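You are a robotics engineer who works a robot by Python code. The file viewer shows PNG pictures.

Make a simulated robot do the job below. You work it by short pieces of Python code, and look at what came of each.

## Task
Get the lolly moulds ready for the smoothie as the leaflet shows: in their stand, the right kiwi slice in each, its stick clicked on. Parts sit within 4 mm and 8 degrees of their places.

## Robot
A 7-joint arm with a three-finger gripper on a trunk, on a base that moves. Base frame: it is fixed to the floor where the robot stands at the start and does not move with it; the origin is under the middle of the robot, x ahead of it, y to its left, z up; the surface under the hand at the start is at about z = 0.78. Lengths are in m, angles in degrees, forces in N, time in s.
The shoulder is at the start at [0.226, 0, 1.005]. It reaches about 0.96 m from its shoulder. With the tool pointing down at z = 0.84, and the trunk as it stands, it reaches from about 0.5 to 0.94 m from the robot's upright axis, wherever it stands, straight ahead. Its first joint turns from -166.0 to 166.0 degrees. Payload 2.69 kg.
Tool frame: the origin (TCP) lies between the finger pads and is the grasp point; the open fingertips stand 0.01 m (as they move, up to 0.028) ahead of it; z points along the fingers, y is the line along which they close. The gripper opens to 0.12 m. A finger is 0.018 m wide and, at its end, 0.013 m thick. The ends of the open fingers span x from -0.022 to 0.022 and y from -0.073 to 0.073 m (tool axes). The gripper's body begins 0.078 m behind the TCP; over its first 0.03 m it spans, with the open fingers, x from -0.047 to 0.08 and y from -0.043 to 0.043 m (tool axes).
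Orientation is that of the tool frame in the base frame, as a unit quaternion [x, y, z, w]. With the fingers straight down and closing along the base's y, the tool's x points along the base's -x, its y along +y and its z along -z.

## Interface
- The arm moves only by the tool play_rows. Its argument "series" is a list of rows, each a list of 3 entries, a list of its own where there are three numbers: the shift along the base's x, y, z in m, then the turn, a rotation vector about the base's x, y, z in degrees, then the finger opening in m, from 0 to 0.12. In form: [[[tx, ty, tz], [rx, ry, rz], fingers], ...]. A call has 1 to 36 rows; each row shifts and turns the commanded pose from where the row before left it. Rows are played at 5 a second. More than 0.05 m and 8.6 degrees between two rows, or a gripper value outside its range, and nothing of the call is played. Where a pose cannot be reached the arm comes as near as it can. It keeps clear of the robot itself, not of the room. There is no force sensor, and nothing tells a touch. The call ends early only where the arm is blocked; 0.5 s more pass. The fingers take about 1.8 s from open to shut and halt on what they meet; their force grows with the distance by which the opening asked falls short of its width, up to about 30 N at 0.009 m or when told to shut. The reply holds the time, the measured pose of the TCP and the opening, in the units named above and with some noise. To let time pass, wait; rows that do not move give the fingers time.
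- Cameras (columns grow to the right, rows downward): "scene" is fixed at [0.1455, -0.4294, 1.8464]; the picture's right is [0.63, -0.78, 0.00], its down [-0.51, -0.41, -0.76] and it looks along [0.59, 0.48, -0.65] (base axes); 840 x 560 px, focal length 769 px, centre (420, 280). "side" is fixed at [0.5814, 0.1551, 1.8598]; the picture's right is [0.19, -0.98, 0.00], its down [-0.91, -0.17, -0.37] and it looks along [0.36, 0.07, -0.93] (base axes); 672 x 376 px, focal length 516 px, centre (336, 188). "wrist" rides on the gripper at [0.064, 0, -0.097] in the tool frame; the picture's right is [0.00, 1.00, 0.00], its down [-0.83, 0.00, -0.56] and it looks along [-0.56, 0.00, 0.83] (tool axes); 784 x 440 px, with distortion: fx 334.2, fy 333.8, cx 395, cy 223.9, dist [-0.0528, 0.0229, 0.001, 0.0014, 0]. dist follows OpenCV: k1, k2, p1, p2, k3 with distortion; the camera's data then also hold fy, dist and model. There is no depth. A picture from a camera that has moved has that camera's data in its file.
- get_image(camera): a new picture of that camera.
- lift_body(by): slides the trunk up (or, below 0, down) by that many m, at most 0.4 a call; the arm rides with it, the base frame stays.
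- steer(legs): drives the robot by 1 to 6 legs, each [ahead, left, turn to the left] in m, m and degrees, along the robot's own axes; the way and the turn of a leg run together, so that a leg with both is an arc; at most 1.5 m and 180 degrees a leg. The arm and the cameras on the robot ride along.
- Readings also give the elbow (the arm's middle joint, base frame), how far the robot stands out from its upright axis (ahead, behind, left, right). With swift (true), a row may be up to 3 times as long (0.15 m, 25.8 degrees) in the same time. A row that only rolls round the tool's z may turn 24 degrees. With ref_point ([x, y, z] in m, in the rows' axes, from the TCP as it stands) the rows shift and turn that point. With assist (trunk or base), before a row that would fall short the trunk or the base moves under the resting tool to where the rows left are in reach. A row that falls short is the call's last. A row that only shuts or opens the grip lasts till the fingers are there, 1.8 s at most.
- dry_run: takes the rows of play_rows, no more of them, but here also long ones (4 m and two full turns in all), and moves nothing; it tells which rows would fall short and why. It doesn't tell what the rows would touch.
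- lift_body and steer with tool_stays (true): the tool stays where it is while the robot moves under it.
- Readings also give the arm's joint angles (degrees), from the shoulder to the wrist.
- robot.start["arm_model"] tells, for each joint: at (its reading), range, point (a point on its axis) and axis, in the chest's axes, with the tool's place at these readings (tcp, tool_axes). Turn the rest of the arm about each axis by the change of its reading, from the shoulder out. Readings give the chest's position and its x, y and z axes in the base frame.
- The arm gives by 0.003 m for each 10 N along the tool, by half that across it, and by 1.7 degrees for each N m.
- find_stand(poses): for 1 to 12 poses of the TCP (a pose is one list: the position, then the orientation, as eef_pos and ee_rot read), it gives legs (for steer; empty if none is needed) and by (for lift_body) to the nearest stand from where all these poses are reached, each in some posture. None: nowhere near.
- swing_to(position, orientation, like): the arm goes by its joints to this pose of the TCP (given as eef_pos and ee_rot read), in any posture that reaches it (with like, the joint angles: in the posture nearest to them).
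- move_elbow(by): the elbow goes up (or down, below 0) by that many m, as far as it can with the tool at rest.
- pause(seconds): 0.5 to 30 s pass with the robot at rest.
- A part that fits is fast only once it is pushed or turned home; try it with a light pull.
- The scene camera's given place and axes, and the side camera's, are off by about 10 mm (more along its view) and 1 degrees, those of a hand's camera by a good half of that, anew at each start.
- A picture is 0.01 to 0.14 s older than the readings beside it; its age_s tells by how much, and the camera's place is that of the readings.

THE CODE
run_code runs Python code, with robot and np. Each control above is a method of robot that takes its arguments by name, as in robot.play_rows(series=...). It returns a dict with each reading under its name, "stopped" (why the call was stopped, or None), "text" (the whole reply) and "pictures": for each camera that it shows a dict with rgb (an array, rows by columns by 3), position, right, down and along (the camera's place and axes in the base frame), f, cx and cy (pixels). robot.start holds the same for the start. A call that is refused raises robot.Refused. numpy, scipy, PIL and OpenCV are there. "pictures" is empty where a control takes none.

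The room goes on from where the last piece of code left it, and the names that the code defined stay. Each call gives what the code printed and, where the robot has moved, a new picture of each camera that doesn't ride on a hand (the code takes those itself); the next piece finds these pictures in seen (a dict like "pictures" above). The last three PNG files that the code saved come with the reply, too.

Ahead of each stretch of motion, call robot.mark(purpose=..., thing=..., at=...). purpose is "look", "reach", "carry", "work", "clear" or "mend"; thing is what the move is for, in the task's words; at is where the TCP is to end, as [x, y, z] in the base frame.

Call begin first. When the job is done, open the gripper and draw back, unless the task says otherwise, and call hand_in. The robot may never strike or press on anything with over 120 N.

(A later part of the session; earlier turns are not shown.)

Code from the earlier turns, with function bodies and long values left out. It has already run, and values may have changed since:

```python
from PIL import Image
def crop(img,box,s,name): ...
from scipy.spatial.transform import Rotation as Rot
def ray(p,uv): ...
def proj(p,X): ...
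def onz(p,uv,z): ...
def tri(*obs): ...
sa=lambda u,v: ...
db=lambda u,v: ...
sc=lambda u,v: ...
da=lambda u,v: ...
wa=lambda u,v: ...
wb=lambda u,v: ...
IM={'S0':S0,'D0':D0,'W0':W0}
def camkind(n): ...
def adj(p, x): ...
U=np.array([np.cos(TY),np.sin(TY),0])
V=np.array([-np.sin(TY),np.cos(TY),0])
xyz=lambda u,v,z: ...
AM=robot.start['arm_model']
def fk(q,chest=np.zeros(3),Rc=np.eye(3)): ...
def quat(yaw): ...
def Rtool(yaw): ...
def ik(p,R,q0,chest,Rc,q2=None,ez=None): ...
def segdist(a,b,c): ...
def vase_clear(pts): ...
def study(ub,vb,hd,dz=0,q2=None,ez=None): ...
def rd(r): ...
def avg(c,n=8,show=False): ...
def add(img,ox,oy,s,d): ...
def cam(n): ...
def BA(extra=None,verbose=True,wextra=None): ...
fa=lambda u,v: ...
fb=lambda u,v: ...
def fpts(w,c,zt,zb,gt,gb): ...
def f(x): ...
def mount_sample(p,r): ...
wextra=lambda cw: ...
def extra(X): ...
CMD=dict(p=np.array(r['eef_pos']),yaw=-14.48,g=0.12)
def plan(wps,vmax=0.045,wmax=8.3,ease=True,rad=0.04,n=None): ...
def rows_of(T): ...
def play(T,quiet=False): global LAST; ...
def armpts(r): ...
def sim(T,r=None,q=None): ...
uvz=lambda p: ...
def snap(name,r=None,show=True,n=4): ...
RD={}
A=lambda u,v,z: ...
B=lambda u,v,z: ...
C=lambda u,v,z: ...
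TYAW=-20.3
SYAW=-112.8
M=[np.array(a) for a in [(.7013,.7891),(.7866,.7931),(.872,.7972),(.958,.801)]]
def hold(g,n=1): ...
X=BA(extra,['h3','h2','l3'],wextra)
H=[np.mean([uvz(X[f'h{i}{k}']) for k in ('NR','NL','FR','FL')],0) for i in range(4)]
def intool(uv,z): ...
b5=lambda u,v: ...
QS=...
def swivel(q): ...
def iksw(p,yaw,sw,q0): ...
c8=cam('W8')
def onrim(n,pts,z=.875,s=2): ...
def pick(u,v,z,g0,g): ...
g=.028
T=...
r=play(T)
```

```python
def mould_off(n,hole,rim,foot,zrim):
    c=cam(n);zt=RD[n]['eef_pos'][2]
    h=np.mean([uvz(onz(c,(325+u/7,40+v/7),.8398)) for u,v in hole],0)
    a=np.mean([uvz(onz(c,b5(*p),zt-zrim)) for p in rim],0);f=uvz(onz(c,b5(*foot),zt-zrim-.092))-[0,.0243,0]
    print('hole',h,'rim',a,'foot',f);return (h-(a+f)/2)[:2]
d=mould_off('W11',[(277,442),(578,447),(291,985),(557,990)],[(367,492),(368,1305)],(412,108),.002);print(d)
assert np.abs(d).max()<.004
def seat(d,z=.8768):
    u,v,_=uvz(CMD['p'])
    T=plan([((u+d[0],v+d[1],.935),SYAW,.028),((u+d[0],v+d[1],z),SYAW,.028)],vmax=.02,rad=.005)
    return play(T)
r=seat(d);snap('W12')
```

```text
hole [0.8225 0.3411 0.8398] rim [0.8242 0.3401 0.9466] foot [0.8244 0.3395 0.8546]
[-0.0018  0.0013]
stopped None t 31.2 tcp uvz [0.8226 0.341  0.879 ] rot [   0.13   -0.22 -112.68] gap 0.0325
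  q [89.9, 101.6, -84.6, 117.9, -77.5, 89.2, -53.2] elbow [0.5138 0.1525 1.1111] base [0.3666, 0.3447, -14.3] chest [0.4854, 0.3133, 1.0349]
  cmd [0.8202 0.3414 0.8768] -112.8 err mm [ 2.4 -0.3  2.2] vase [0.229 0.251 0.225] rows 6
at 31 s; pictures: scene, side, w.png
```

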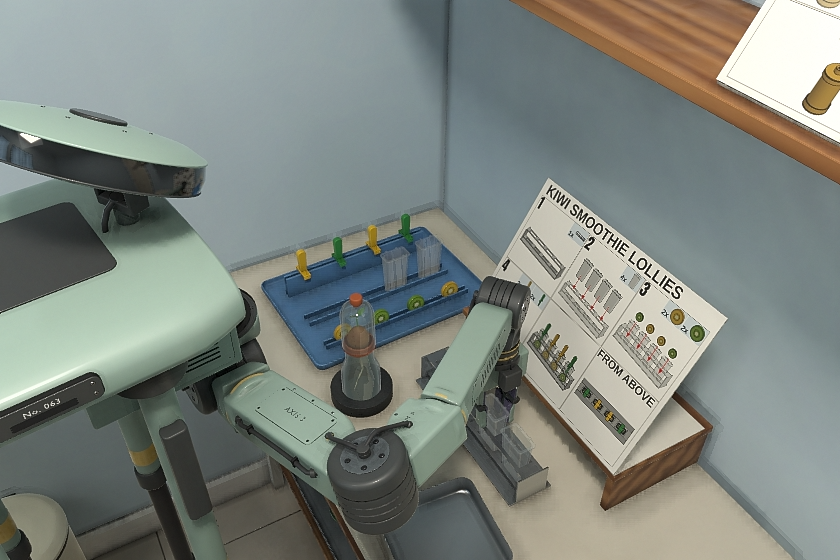

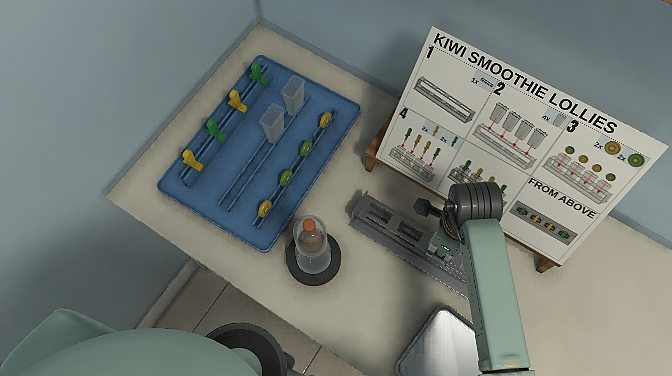

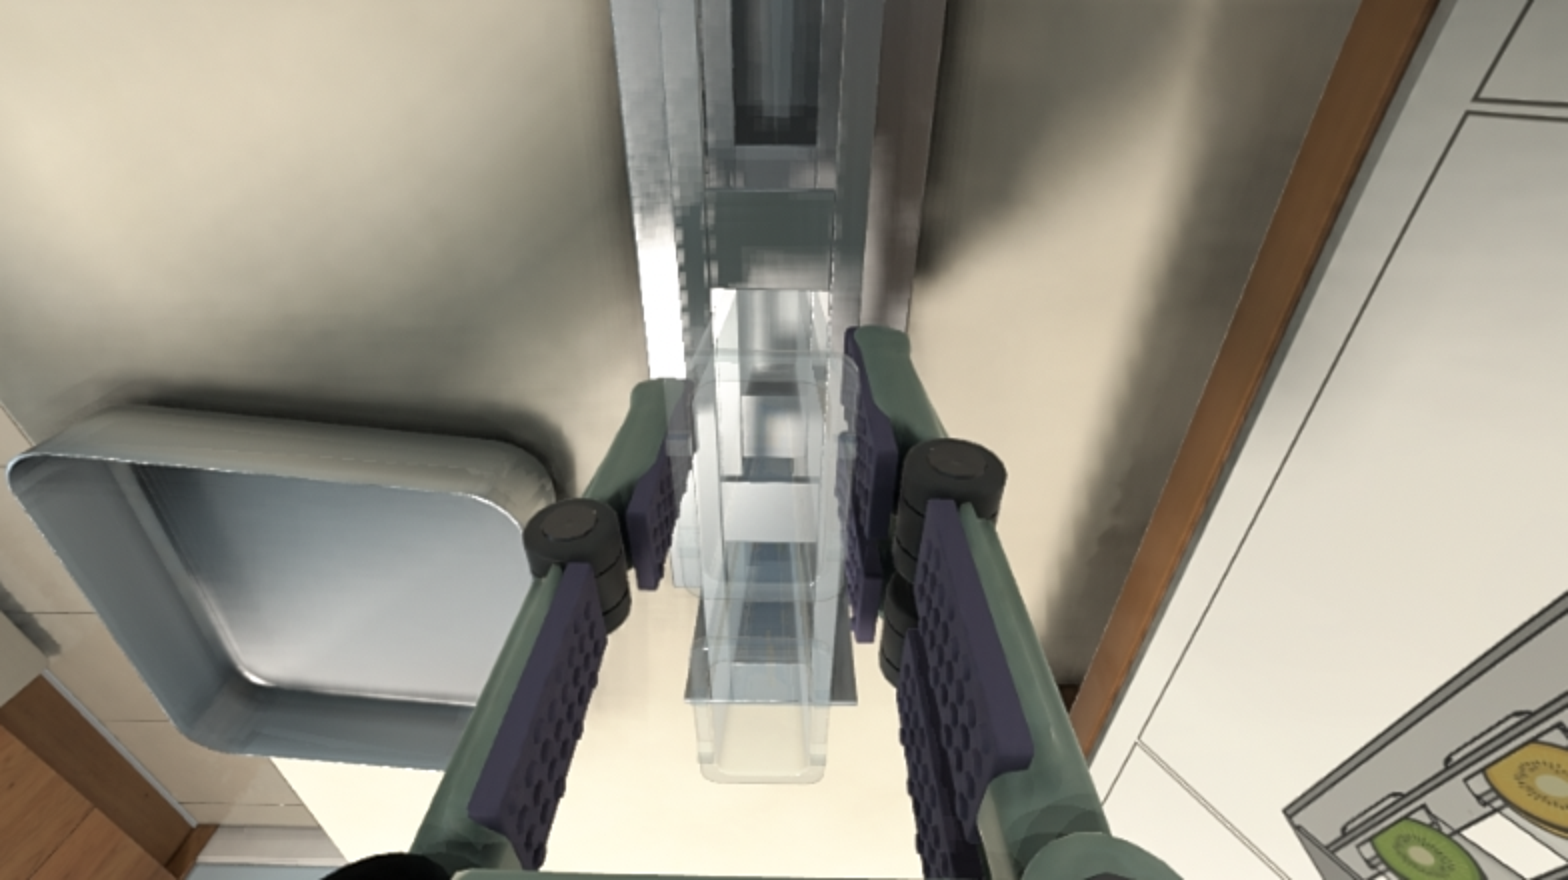

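```python
def leave_to(tgt,g,thing,at,zt=.975,zup=.955,gopen=None):
    u,v,z=uvz(CMD['p'])
    robot.mark(purpose='clear',thing=thing[0],at=[float(a) for a in xyz(u,v,zup)])
    play(hold(gopen or g),True);snap('Wrel',show=False)
    robot.mark(purpose='reach',thing=thing[1],at=[float(a) for a in at])
    T=plan([((u,v+.003,zup),SYAW,gopen or g),((.828,max(.63,v+.16),zt),-45,g),((tgt[0],tgt[1]-.006,max(tgt[2]+.03,zt-.02)),TYAW,g),(tgt,TYAW,g)],rad=.05)
    t=robot.dry_run(series=rows_of(T))['text']
    assert 'every row' in t,t
    r=play(T);print('swivel',swivel(r['joint angles']));return r
r=leave_to((*M[2],.93),.055,('lolly mould','lolly mould'),xyz(*M[2],.877));snap('W13')
```

```text
cmd [0.8202 0.3414 0.8768] -112.8 err mm [ 0.8  0.2 -1.8] vase [0.228 0.251 0.226] rows 1
stopped None t 35.7 tcp uvz [0.8722 0.7985 0.9302] rot [ -0.09  -0.13 -20.39] gap 0.0552
  q [21.3, 103.9, -84.8, 90.6, -76.1, 95.0, -103.4] elbow [0.7722 0.4545 1.1258] base [0.3666, 0.3447, -14.3] chest [0.4866, 0.3145, 1.0367]
  cmd [0.872  0.7972 0.93  ] -20.3 err mm [0.2 1.3 0.2] vase [0.103 0.151 0.277] rows 16
swivel 83.58133152749411
at 36 s; pictures: scene, side, w.png
```

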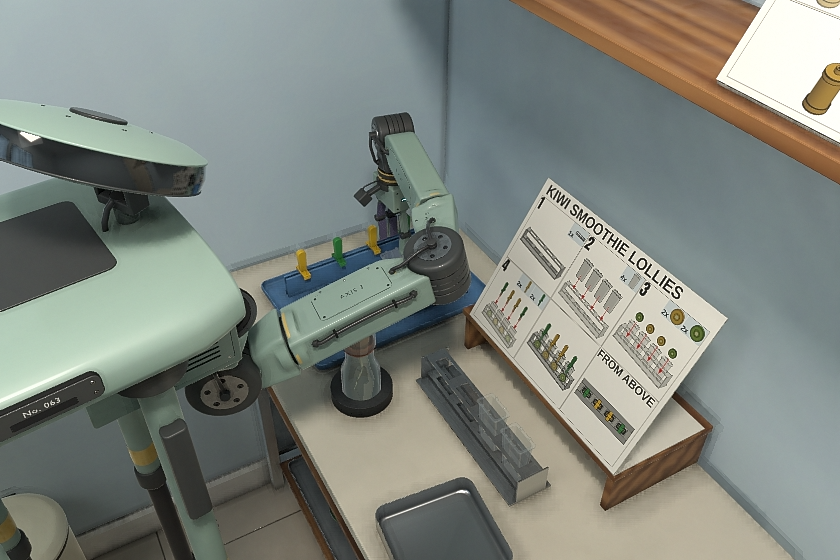

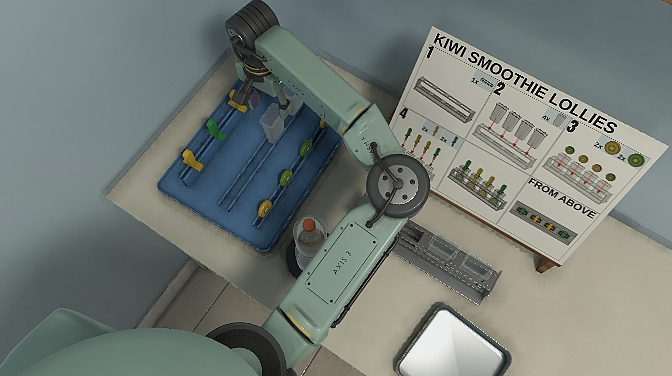

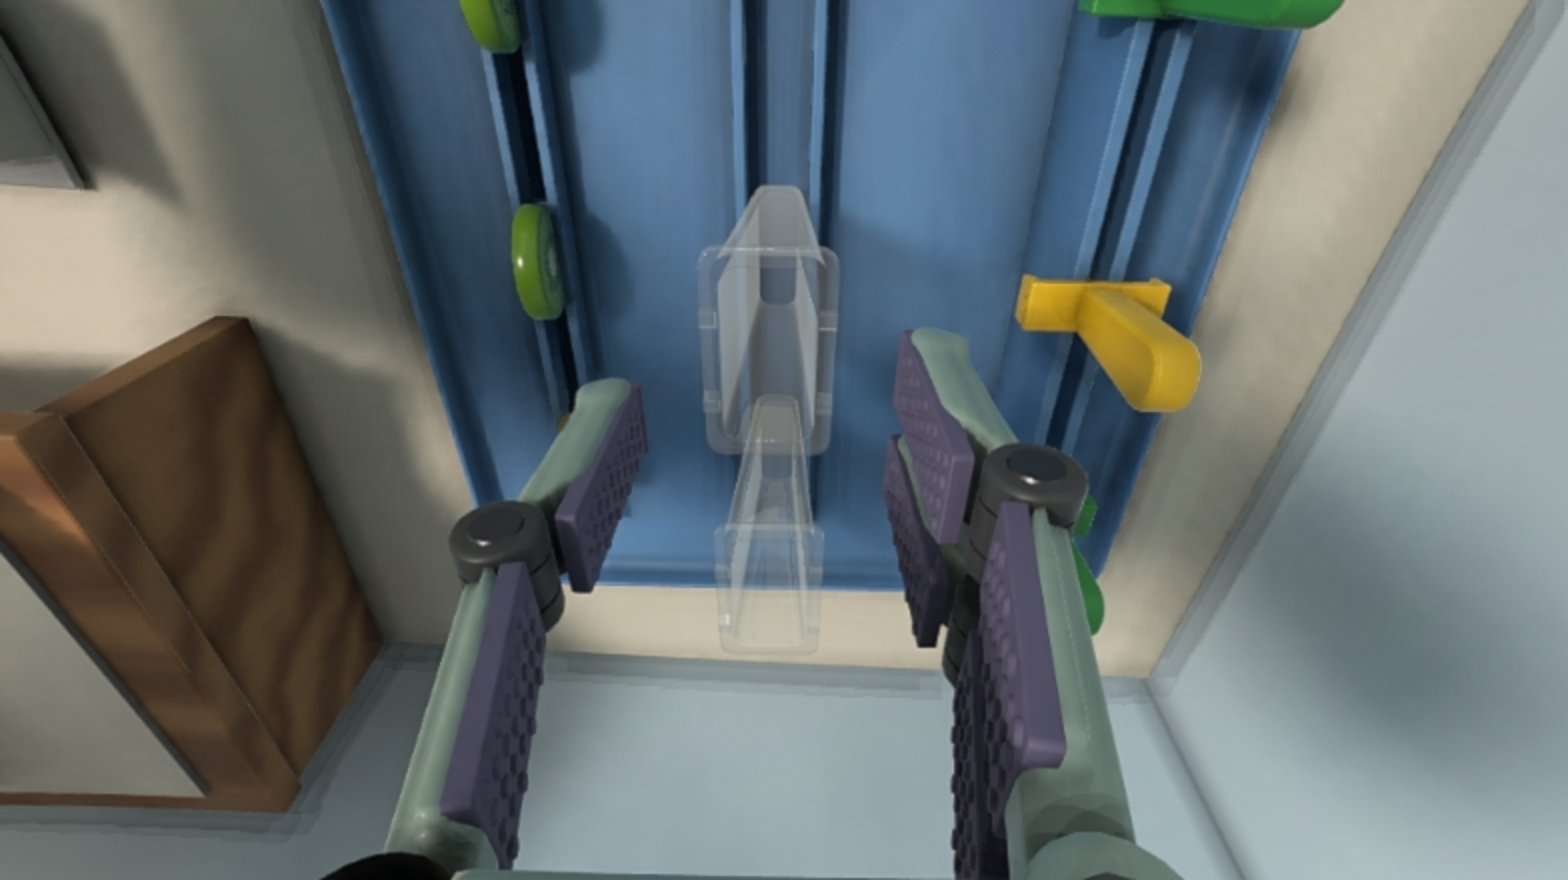

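```python
onrim('W13',[(768,248),(768,454)]);onrim('W13',[(769,524),(769,653)])
r=robot.move_elbow(by=0.08);rd(r);LAST=r;print(swivel(r['joint angles']),vase_clear(armpts(r)))
r=pick(.8706,.7962,.8772,.05,.028);snap('W14',show=False)
assert .031<r['finger_gap']<.036
robot.mark(purpose='carry',thing='lolly mould',at=[float(a) for a in xyz(*H[1][:2],.877)])
g=.028
T=plan([((CMD['p']@U,CMD['p']@V,.985),TYAW,g),((.828,.66,.99),-55,g),((.822,H[1][1]+.02,.98),SYAW,g),((.8215,H[1][1],.948),SYAW,g)],rad=.05)
print(robot.dry_run(series=rows_of(T))['text'])
r=play(T);snap('W15');print(swivel(r['joint angles']))
crop(IM['W15']['rgb'],(325,40,465,225),7,'a.png');crop(IM['W14']['rgb'],(325,100,445,310),6.5,'b.png')
```

```text
[[0.8438, 0.7943, 0.875], [0.9031, 0.7968, 0.875]] mean [0.8734 0.7955 0.875 ]
[[0.9291, 0.7982, 0.875], [0.9898, 0.8007, 0.875]] mean [0.9595 0.7995 0.875 ]
stopped None t 36.8 tcp uvz [0.8724 0.7987 0.9299] rot [ -0.09  -0.13 -20.39] gap 0.0552
  q [20.6, 119.5, -100.6, 90.6, -60.4, 80.5, -109.1] elbow [0.7407 0.4648 1.2059] base [0.3667, 0.3447, -14.3] chest [0.4868, 0.3144, 1.0364]
61.6004696413076 [np.float64(0.142), np.float64(0.193), np.float64(0.277)]
stopped None t 39.1 tcp uvz [0.8727 0.7948 0.877 ] rot [ -0.21  -0.15 -20.15] gap 0.0329
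  q [21.4, 109.6, -97.3, 93.1, -70.8, 82.2, -105.0] elbow [0.7638 0.4532 1.1501] base [0.3667, 0.3447, -14.3] chest [0.487, 0.314, 1.0329]
  cmd [0.8706 0.7962 0.8772] -20.3 err mm [ 2.1 -1.4 -0.2] vase [0.113 0.154 0.276] rows 5
every row is in reach
stopped None t 42.7 tcp uvz [0.8205 0.4156 0.9466] rot [   0.13    0.19 -112.84] gap 0.0329
  q [83.2, 108.7, -77.2, 118.1, -67.5, 91.7, -44.0] elbow [0.5472 0.1772 1.154 ] base [0.3667, 0.3447, -14.3] chest [0.487, 0.314, 1.0333]
  cmd [0.8215 0.4147 0.948 ] -112.8 err mm [-1.   0.9 -1.4] vase [0.226 0.242 0.168] rows 16
79.75669896141459
at 43 s; pictures: scene, side, w.png, a.png, b.png
```

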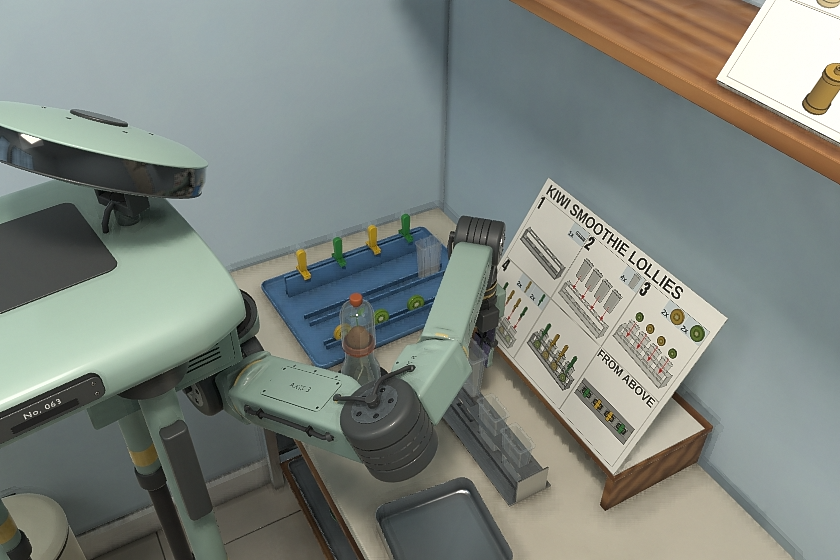

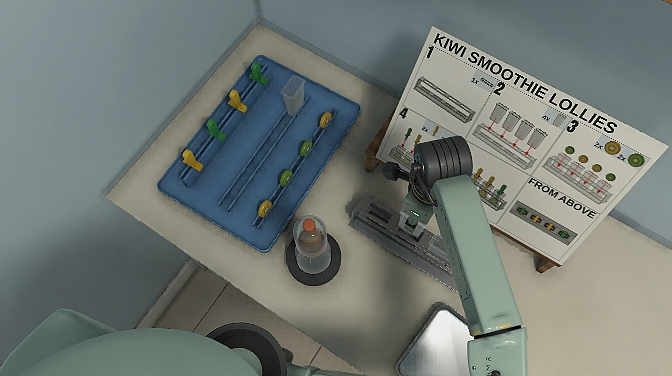

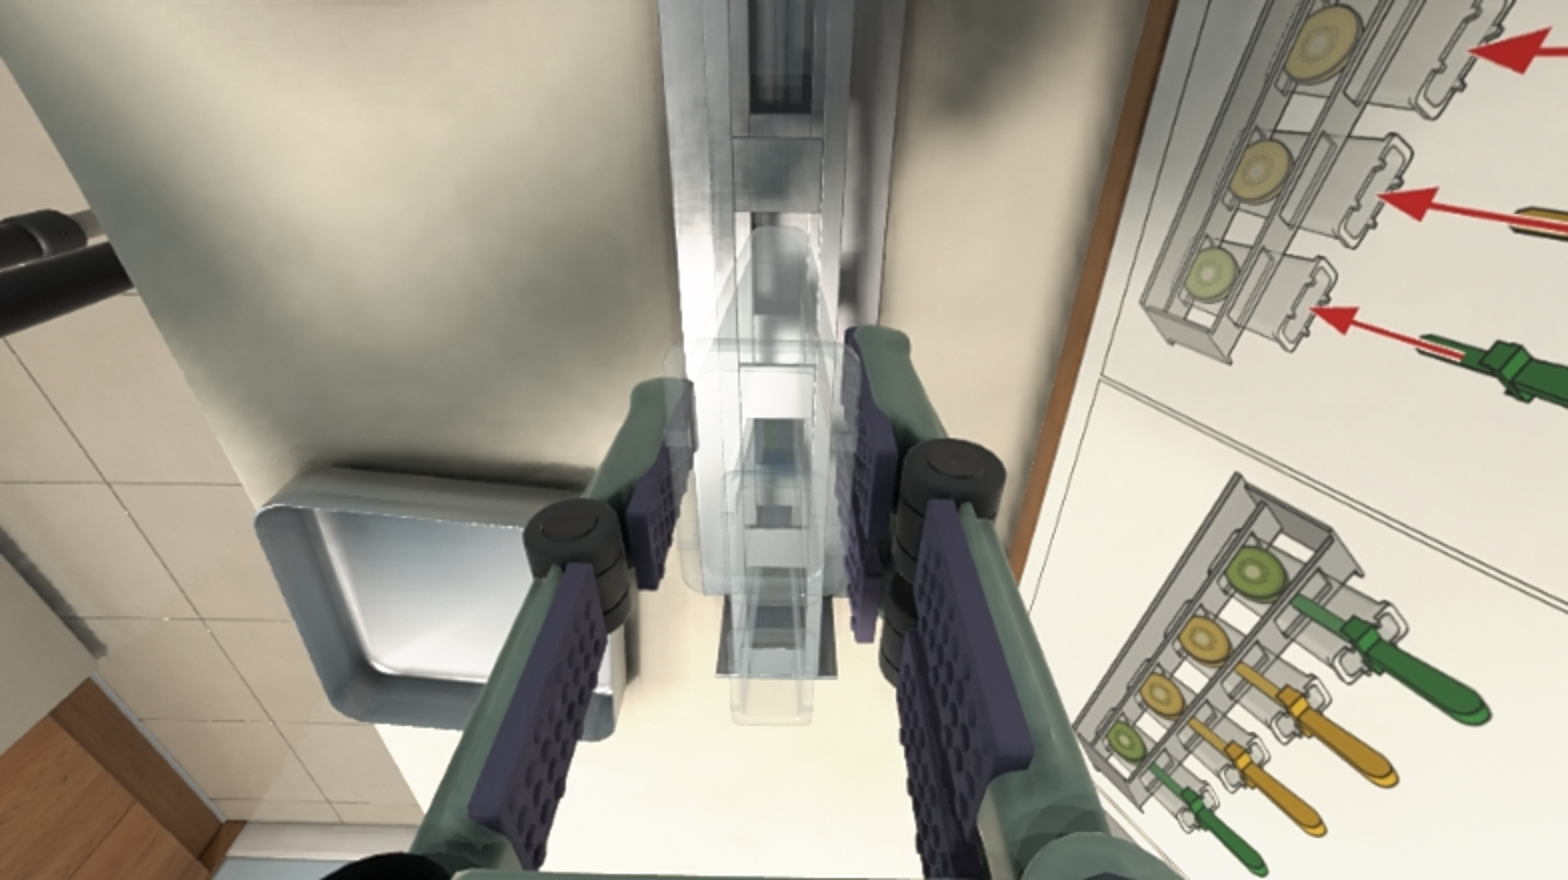

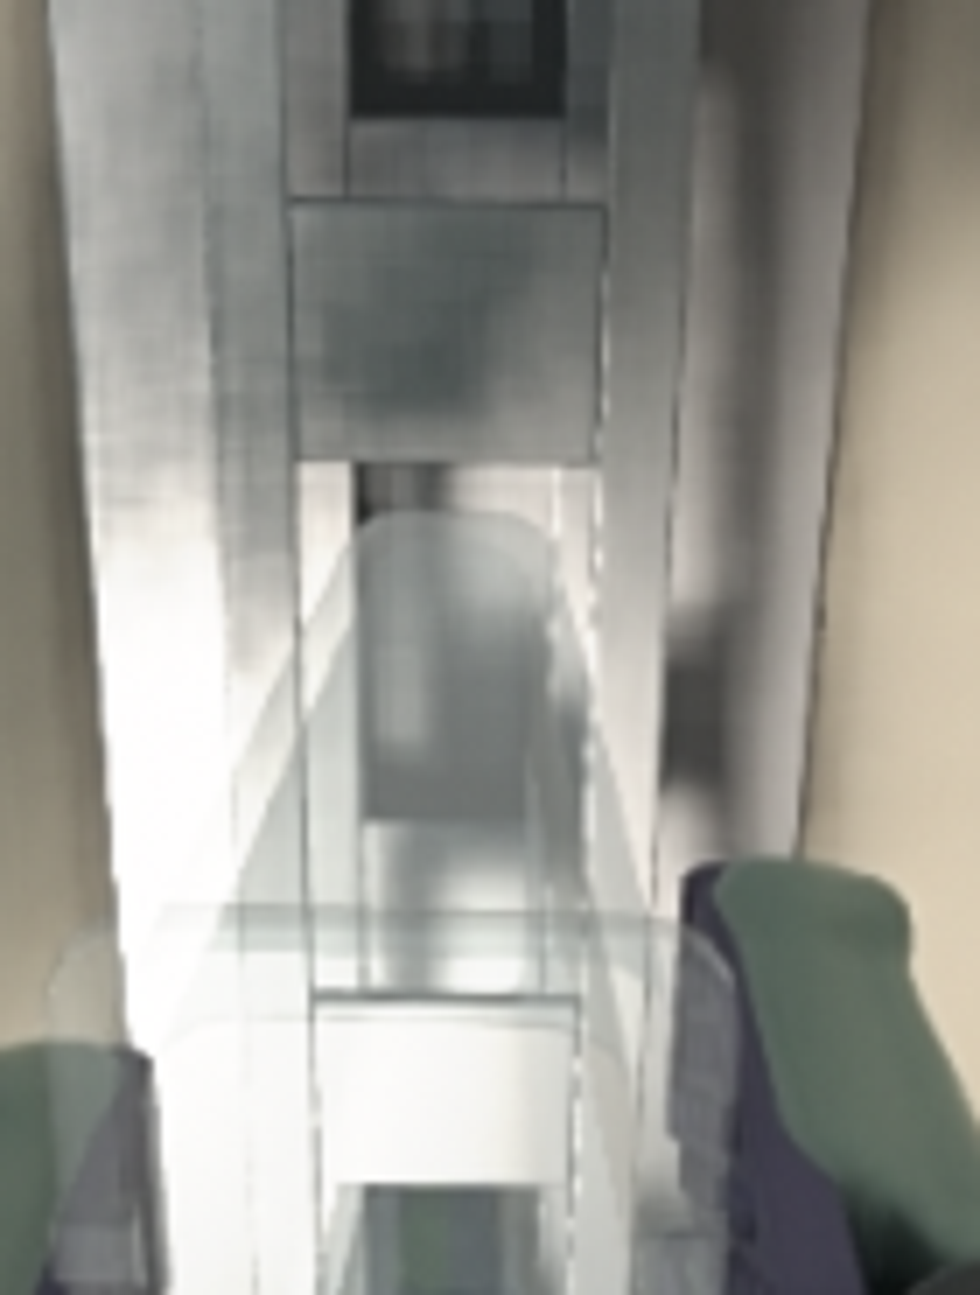

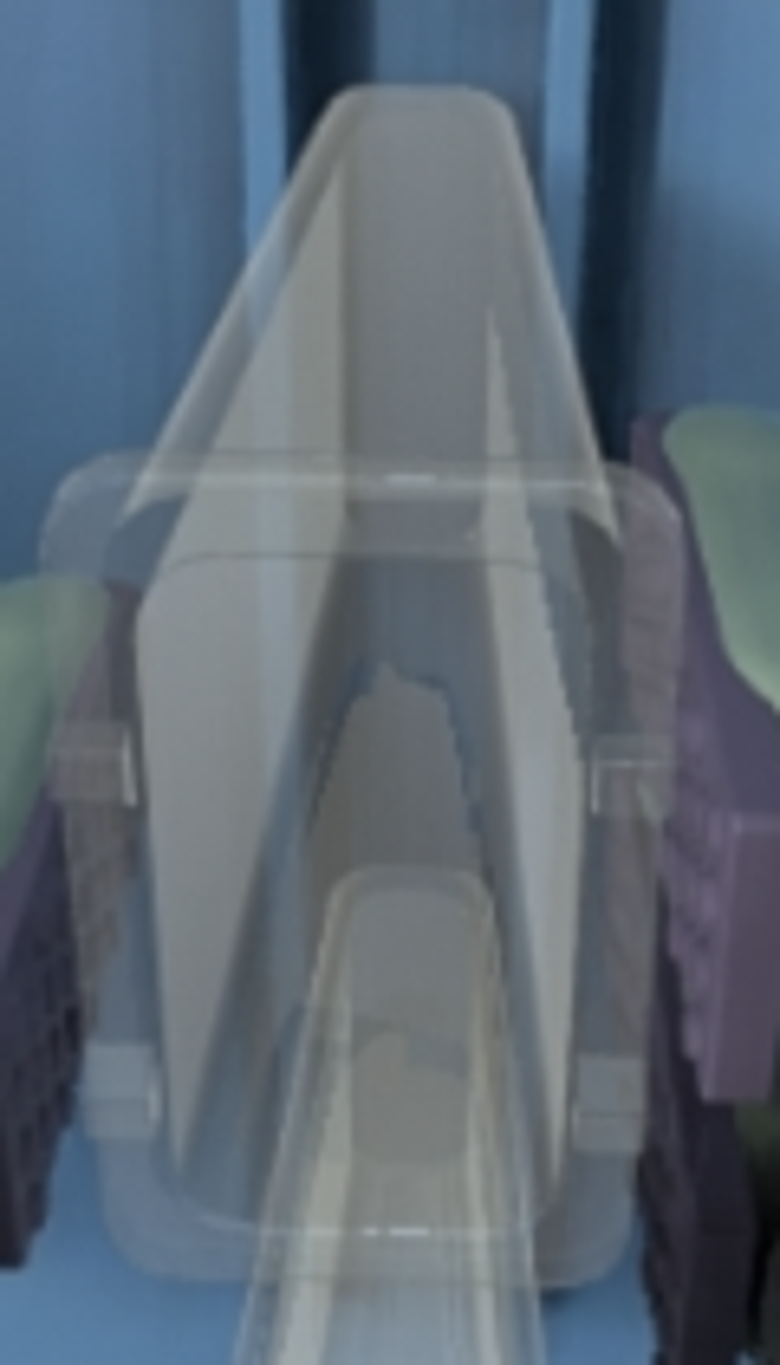

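```python
d=mould_off('W15',[(298,459),(601,465),(313,1001),(580,1005)],[(367,457),(368,1283)],(425,87),.0015);print(d)
assert np.abs(d).max()<.004
r=seat(d,.8770);snap('W16')
ch=np.array(LAST['chest position']);Rc=np.array(LAST['chest axes']).T
PICKS=[('m3',xyz(*M[3],.876),TYAW),('sl0',xyz(.703,.706,.832),TYAW),('sl1',xyz(.789,.709,.832),TYAW),('sl2',xyz(.873,.714,.832),TYAW),('sl3',xyz(.958,.717,.832),TYAW),('k0',xyz(.697,.888,.875),TYAW),('k1',xyz(.781,.892,.875),TYAW),('k2',xyz(.865,.895,.875),TYAW),('k3',xyz(.949,.899,.875),TYAW),('h0',xyz(.822,.488,.876),SYAW)]
for sw in (86,80,70):
    print('swivel',sw);q=np.array(QS[4])
    for nm,p,yaw in PICKS:
        q=iksw(p,yaw,sw,q);pts,_=fk(q,ch,Rc);print(nm,q.round(0),uvz(pts[3]).round(2),np.array(vase_clear(pts)))
```

```text
hole [0.8227 0.416  0.8398] rim [0.8222 0.4169 0.9451] foot [0.8237 0.4172 0.8531]
[-0.0002 -0.001 ]
stopped None t 44.2 tcp uvz [0.8213 0.4145 0.8782] rot [  -0.03   -0.25 -112.84] gap 0.0329
  q [82.4, 104.5, -85.2, 121.5, -75.3, 86.6, -42.3] elbow [0.5554 0.1704 1.1286] base [0.3666, 0.3447, -14.3] chest [0.4867, 0.3136, 1.0347]
  cmd [0.8213 0.4138 0.877 ] -112.8 err mm [0.  0.7 1.2] vase [0.226 0.203 0.169] rows 6
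swivel 86
m3 [  16.   98.  -89.   73.  -83.   93. -116.] [0.78 0.49 1.09] [0.068 0.124 0.339]
sl0 [ 38.  96. -87. 133. -84.  88. -79.] [0.75 0.35 1.07] [0.137 0.056 0.117]
sl1 [ 38.  96. -88. 119. -84.  89. -93.] [0.75 0.35 1.07] [0.136 0.09  0.155]
sl2 [  35.   95.  -90.  104.  -85.   89. -105.] [0.76 0.37 1.07] [0.124 0.124 0.218]
sl3 [  29.   95.  -91.   85.  -85.   90. -118.] [0.77 0.41 1.07] [0.102 0.143 0.29 ]
k0 [  8.  99. -85. 107. -80.  92. -74.] [0.78 0.54 1.09] [0.053 0.105 0.297]
k1 [  8.  98. -87.  95. -81.  93. -87.] [0.78 0.53 1.09] [0.054 0.109 0.317]
k2 [   6.   98.  -88.   79.  -82.   93. -101.] [0.78 0.54 1.09] [0.048 0.105 0.353]
k3 [  -0.   98.  -90.   57.  -83.   94. -117.] [0.77 0.59 1.08] [0.041 0.099 0.403]
h0 [ 72.  99. -82. 123. -79.  92. -30.] [0.61 0.19 1.09] [0.217 0.163 0.127]
swivel 80
m3 [  16.  102.  -94.   73.  -78.   90. -117.] [0.78 0.49 1.11] [0.078 0.133 0.339]
sl0 [ 39. 101. -89. 133. -81.  83. -80.] [0.75 0.35 1.11] [0.144 0.066 0.117]
sl1 [ 38. 101. -91. 119. -81.  84. -93.] [0.75 0.35 1.1 ] [0.142 0.097 0.155]
sl2 [  34.  100.  -93.  104.  -81.   84. -106.] [0.76 0.37 1.1 ] [0.13  0.131 0.218]
sl3 [  28.   99.  -95.   85.  -80.   86. -118.] [0.77 0.41 1.09] [0.108 0.149 0.29 ]
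k0 [  8. 103. -89. 107. -77.  87. -75.] [0.77 0.53 1.12] [0.071 0.12  0.297]
k1 [  9. 103. -91.  95. -77.  88. -88.] [0.78 0.53 1.11] [0.069 0.123 0.317]
k2 [   6.  102.  -93.   79.  -78.   89. -102.] [0.78 0.54 1.11] [0.062 0.118 0.353]
k3 [  -1.  100.  -96.   57.  -78.   91. -117.] [0.77 0.59 1.1 ] [0.052 0.108 0.403]
h0 [ 73. 104. -85. 123. -76.  87. -31.] [0.61 0.2  1.12] [0.219 0.164 0.127]
swivel 70
m3 [  15.  108. -102.   73.  -70.   84. -119.] [0.77 0.49 1.14] [0.093 0.149 0.339]
sl0 [ 38. 110. -93. 133. -77.  74. -82.] [0.74 0.36 1.16] [0.158 0.082 0.117]
sl1 [ 38. 109. -96. 119. -76.  75. -95.] [0.74 0.36 1.15] [0.154 0.109 0.155]
sl2 [  34.  108. -100.  104.  -74.   77. -107.] [0.75 0.38 1.14] [0.14  0.141 0.218]
sl3 [  27.  106. -103.   85.  -73.   79. -120.] [0.77 0.42 1.13] [0.118 0.158 0.29 ]
k0 [  8. 111. -95. 107. -71.  80. -77.] [0.76 0.54 1.16] [0.1   0.147 0.297]
k1 [  8. 110. -98.  95. -70.  81. -90.] [0.76 0.53 1.15] [0.094 0.147 0.317]
k2 [   5.  108. -101.   79.  -70.   83. -103.] [0.77 0.55 1.14] [0.084 0.139 0.353]
k3 [  -1.  105. -105.   57.  -69.   86. -118.] [0.76 0.59 1.12] [0.068 0.123 0.403]
h0 [ 73. 113. -90. 123. -71.  78. -33.] [0.6  0.21 1.17] [0.221 0.165 0.127]
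at 44 s; pictures: scene, side, w.png
```

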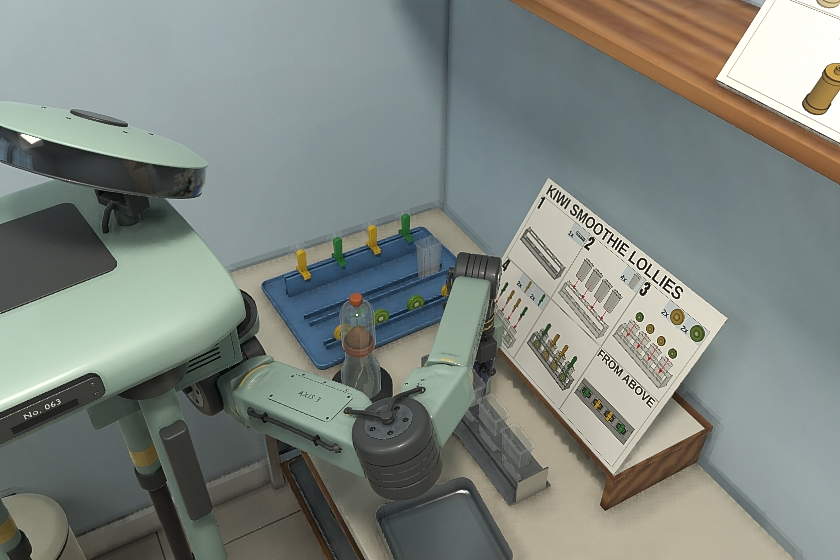

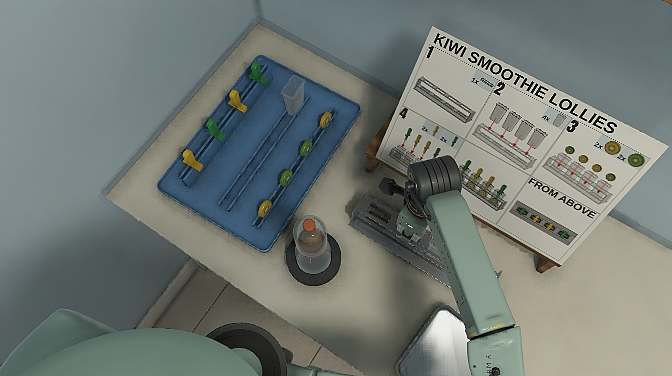

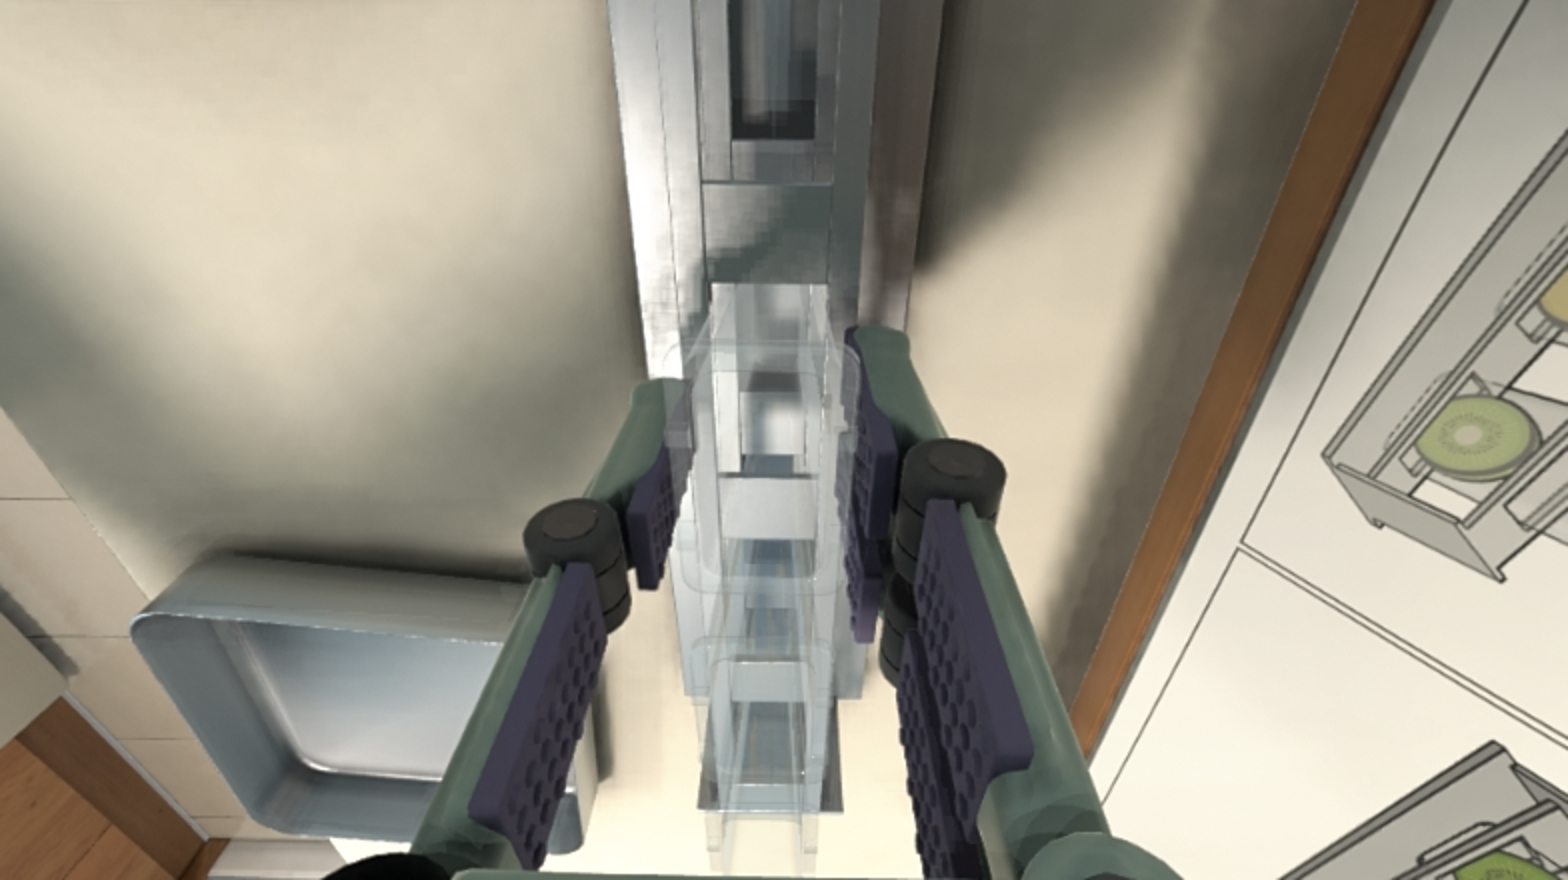

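```python
from PIL import ImageDraw
def frames(q,ch,Rc):
    R=np.eye(3);t=np.zeros(3);out=[]
    for i in range(7):
        a=np.array(AM['axis'][i]);a=a/np.linalg.norm(a);p=np.array(AM['point'][i])
        out.append((Rc@(R@p+t)+ch,Rc@R@a))
        Ri=Rot.from_rotvec(a*np.radians(q[i]-AM['at'][i])).as_matrix()
        t=t+R@(p-Ri@p);R=R@Ri
    return out
def rect(c,e1,e2,a,b): return [c+sa_*a*e1+sb*b*e2 for sa_,sb in ((1,1),(1,-1),(-1,-1),(-1,1),(1,1))]
def overlay(r,name,cn,box,s,out):
    F=frames(np.array(r['joint angles']),np.array(r['chest position']),np.array(r['chest axes']).T)
    p=cam(cn);im=Image.fromarray(avg(name,3)['rgb']).crop(box);im=im.resize((int(im.width*s),int(im.height*s)),Image.BICUBIC);D=ImageDraw.Draw(im)
    def line(P,col): D.line([tuple(a) for a in (proj(p,np.array(P))-box[:2])*s],fill=col,width=1)
    sh=F[1][0];a3=F[2][1];a4=F[3][1];n=np.cross(a3,a4)
    for d in (.15,.22,.29): line(rect(sh+a3*d,n,a4,.045,.035),'red')
    line([sh,sh+a3*.36],'yellow')
    th=np.linspace(0,2*np.pi,30)
    for h in (-.05,.05): line([F[3][0]+a4*h+.048*(np.cos(t)*n+np.sin(t)*a3) for t in th],'blue')
    a5=F[4][1];w=F[5][0];a6=F[5][1];n2=np.cross(a5,a6)
    for d in (.07,.13,.2): line(rect(w-a5*d,n2,a6,.03,.03),'red')
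    line([w,w-a5*.36],'yellow');n3=np.cross(a5,a4)
    line(rect(w-a5*.28,n3,a4,.04,.035),'red')
    im.save(out)
overlay(LAST,'scene','S0',(190,230,530,520),4.3,'a.png');overlay(LAST,'side','D0',(370,140,560,376),5,'b.png')
```

```text
at 44 s; pictures: a.png, b.png
```

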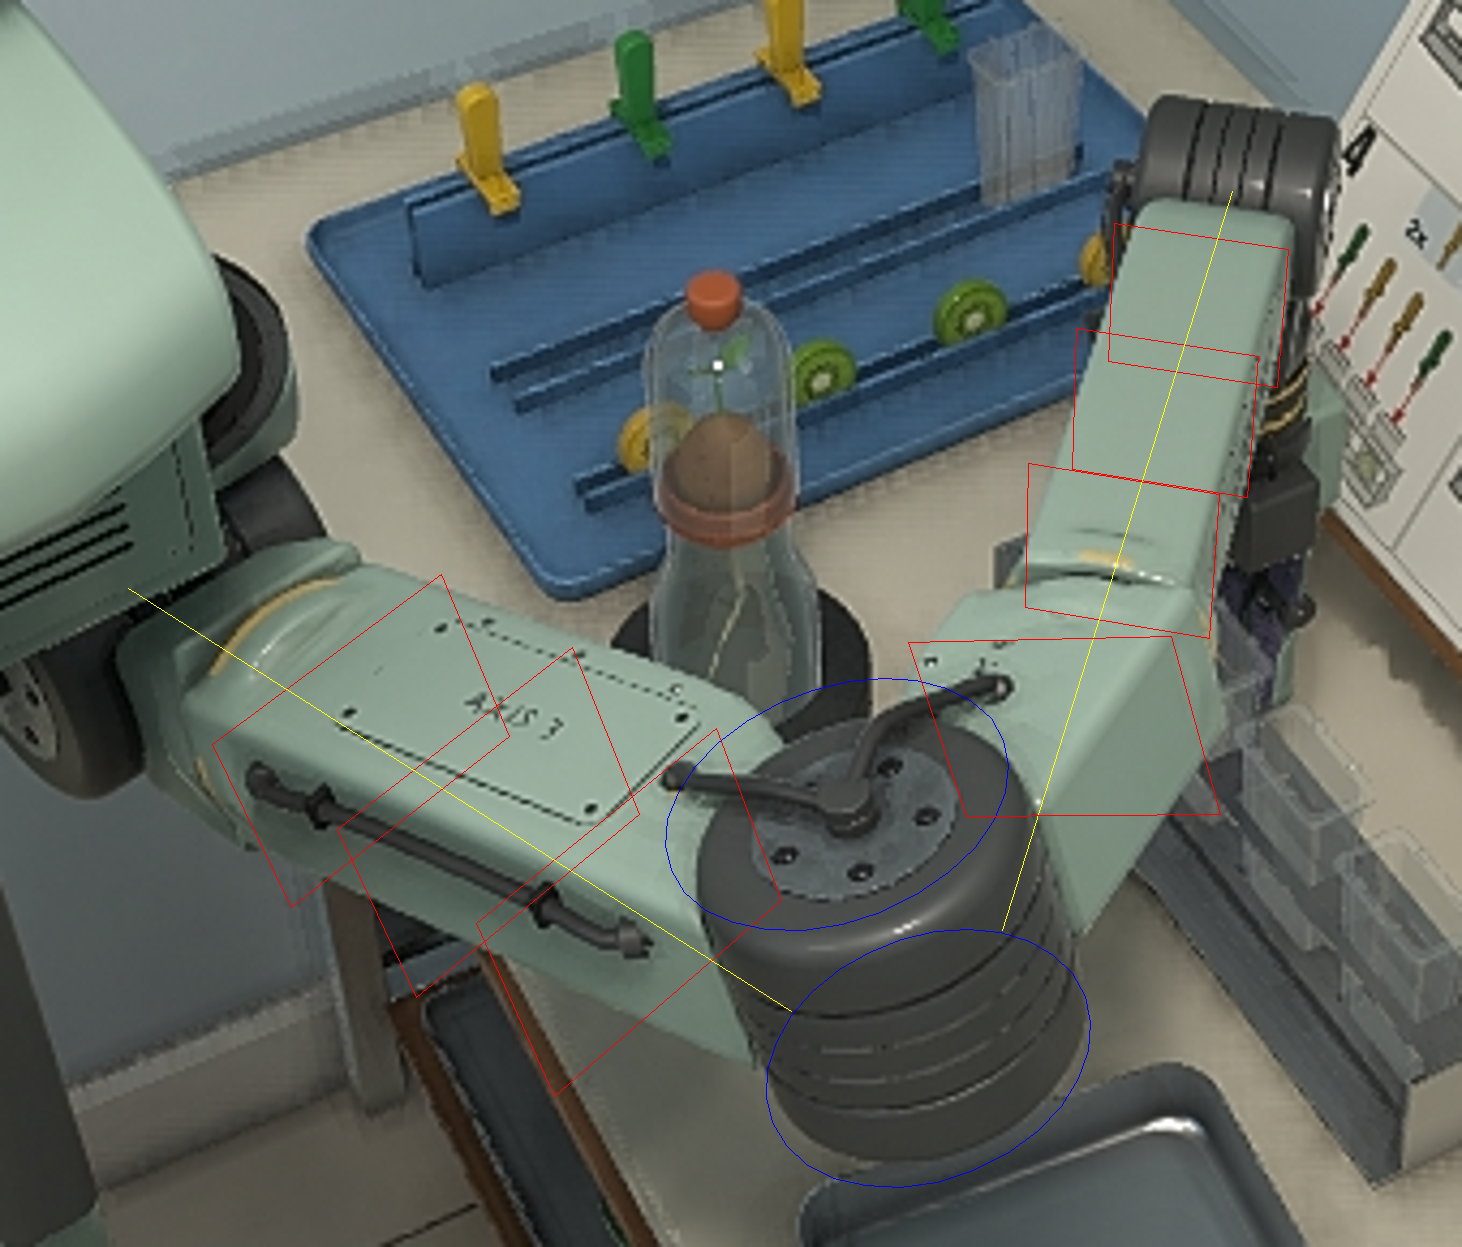

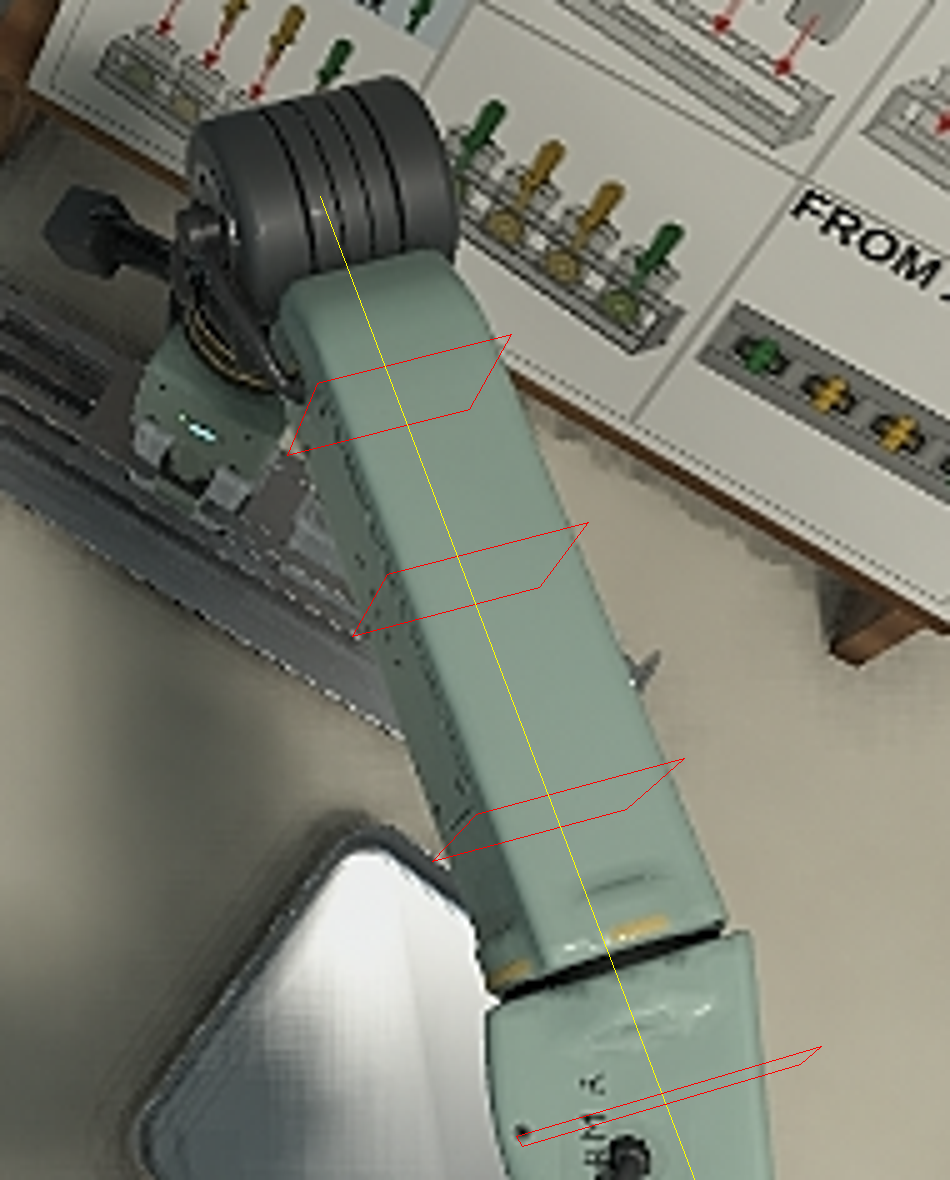

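```python
VC=X['cap'].copy();print(uvz(VC))
VS=[(VC-[0,0,.008],.015),(VC-[0,0,.048],.034),(VC-[0,0,.09],.036)]
def boxd(c,a,b,e1,h1,h2):
    ax=b-a;L=np.linalg.norm(ax);ax=ax/L;e1=e1-ax*np.dot(e1,ax);e1/=np.linalg.norm(e1);e2=np.cross(ax,e1)
    p=c-(a+b)/2;return np.linalg.norm(np.maximum(np.abs([p@ax,p@e1,p@e2])-[L/2,h1,h2],0))
def gaps(q,ch,Rc):
    F=frames(q,ch,Rc);sh,el,w=F[1][0],F[3][0],F[5][0];a4=F[3][1];a5=F[4][1]
    ua=min(boxd(c,sh,el,a4,.037,.044)-r_ for c,r_ in VS)
    fa_=min(min(boxd(c,w,w-a5*.24,F[5][1],.031,.031),boxd(c,w-a5*.24,el,a4,.037,.045))-r_ for c,r_ in VS)
    eb=min(boxd(c,el-a4*.052,el+a4*.052,a5,.048,.048)-r_ for c,r_ in VS)
    return np.array([ua,fa_,eb]).round(3)
vase_now=lambda r:gaps(np.array(r['joint angles']),np.array(r['chest position']),np.array(r['chest axes']).T)
for nm,p,yaw in PICKS[:-1]:
    o=[]
    for dz,sw in ((0,86),(0,80),(0,70),(.06,86),(.12,86)):
        q=iksw(p+[0,0,dz],yaw,sw,np.array(QS[4]));o.append(gaps(q,ch,Rc).min())
    print(nm,np.array(o))
print('first pick',gaps(np.array(QS[4]),ch-[0,0,.03],Rc))
```

```text
[0.6756 0.5565 1.022 ]
m3 [0.016 0.024 0.038 0.03  0.048]
sl0 [0.025 0.033 0.049 0.066 0.104]
sl1 [0.071 0.075 0.082 0.094 0.102]
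sl2 [0.077 0.084 0.096 0.083 0.089]
sl3 [0.056 0.063 0.074 0.064 0.067]
k0 [0.011 0.028 0.054 0.033 0.052]
k1 [0.009 0.023 0.046 0.031 0.051]
k2 [0.006 0.018 0.036 0.027 0.047]
k3 [0.003 0.013 0.028 0.023 0.042]
first pick [0.048 0.065 0.086]
at 44 s; pictures: none, as the robot has not moved
```

```python
def swing(tgt,yaw,sw):
    global LAST
    ch=np.array(LAST['chest position']);Rc=np.array(LAST['chest axes']).T;q0=np.array(LAST['joint angles'])
    p=xyz(*tgt);q=iksw(p,yaw,sw,q0)
    while q[1]>120: sw+=1;q=iksw(p,yaw,sw,q)
    path=[q0+(q-q0)*t for t in np.linspace(0,1,7)]
    print('like',q.round(1),'sw',sw);print(np.array([np.r_[uvz(fk(a,ch,Rc)[0][7]),gaps(a,ch,Rc).min()] for a in path]).round(3))
    r=robot.swing_to(position=[float(a) for a in p],orientation=[float(a) for a in quat(yaw)],like=[float(a) for a in q]);LAST=r;rd(r)
    CMD.update(p=p,yaw=yaw);print('swivel',swivel(r['joint angles']),'gaps',vase_now(r),'err',((uvz(np.array(r['eef_pos']))-tgt)*1000).round(1));return r
def leave_via(via,g,thing,at,zup=.955,gopen=None):
    u,v,z=uvz(CMD['p'])
    robot.mark(purpose='clear',thing=thing[0],at=[float(a) for a in xyz(u,v,zup)])
    play(hold(gopen or g),True);snap('Wrel',show=False)
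    robot.mark(purpose='reach',thing=thing[1],at=[float(a) for a in at])
    T=plan([((u,v+.003,zup),SYAW,gopen or g)]+via,rad=.05)
    t=robot.dry_run(series=rows_of(T))['text']
    assert 'every row' in t,t
    return play(T)
M[3]=np.array([.9575,.8002])
r=leave_via([((.83,.60,.98),-62,.055),((.86,.67,.985),-42,.055)],.055,('lolly mould','lolly mould'),xyz(*M[3],.877))
r=swing((*M[3],.93),TYAW,55);snap('W17')
```

```text
cmd [0.8213 0.4138 0.877 ] -112.8 err mm [ 0.6  1.5 -1.1] vase [0.226 0.202 0.17 ] rows 1
stopped None t 47.8 tcp uvz [0.8608 0.6706 0.9854] rot [ -0.26   0.03 -41.84] gap 0.0552
  q [41.2, 108.5, -77.2, 102.3, -68.8, 98.2, -87.7] elbow [0.7293 0.3411 1.156 ] base [0.3667, 0.3447, -14.3] chest [0.4863, 0.3136, 1.0355]
  cmd [0.86  0.67  0.985] -42.0 err mm [0.8 0.6 0.4] vase [0.165 0.198 0.182] rows 12
like [  11.8  119.6 -112.9   70.5  -54.2   81.1 -124.2] sw 55
[[0.86  0.671 0.984 0.117]
 [0.872 0.696 0.967 0.106]
 [0.885 0.72  0.952 0.096]
 [0.9   0.741 0.94  0.087]
 [0.917 0.762 0.931 0.079]
 [0.936 0.781 0.928 0.074]
 [0.957 0.8   0.93  0.072]]
stopped None t 49.4 tcp uvz [0.9569 0.8002 0.9303] rot [ -0.17   0.32 -20.39] gap 0.0552
  q [13.0, 115.8, -106.8, 70.1, -59.8, 84.8, -122.1] elbow [0.7519 0.5051 1.1827] base [0.3666, 0.3447, -14.3] chest [0.4861, 0.3136, 1.035]
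swivel 61.75776001177497 gaps [0.063 0.122 0.111] err [-0.6  0.   0.3]
at 49 s; pictures: scene, side, w.png
```

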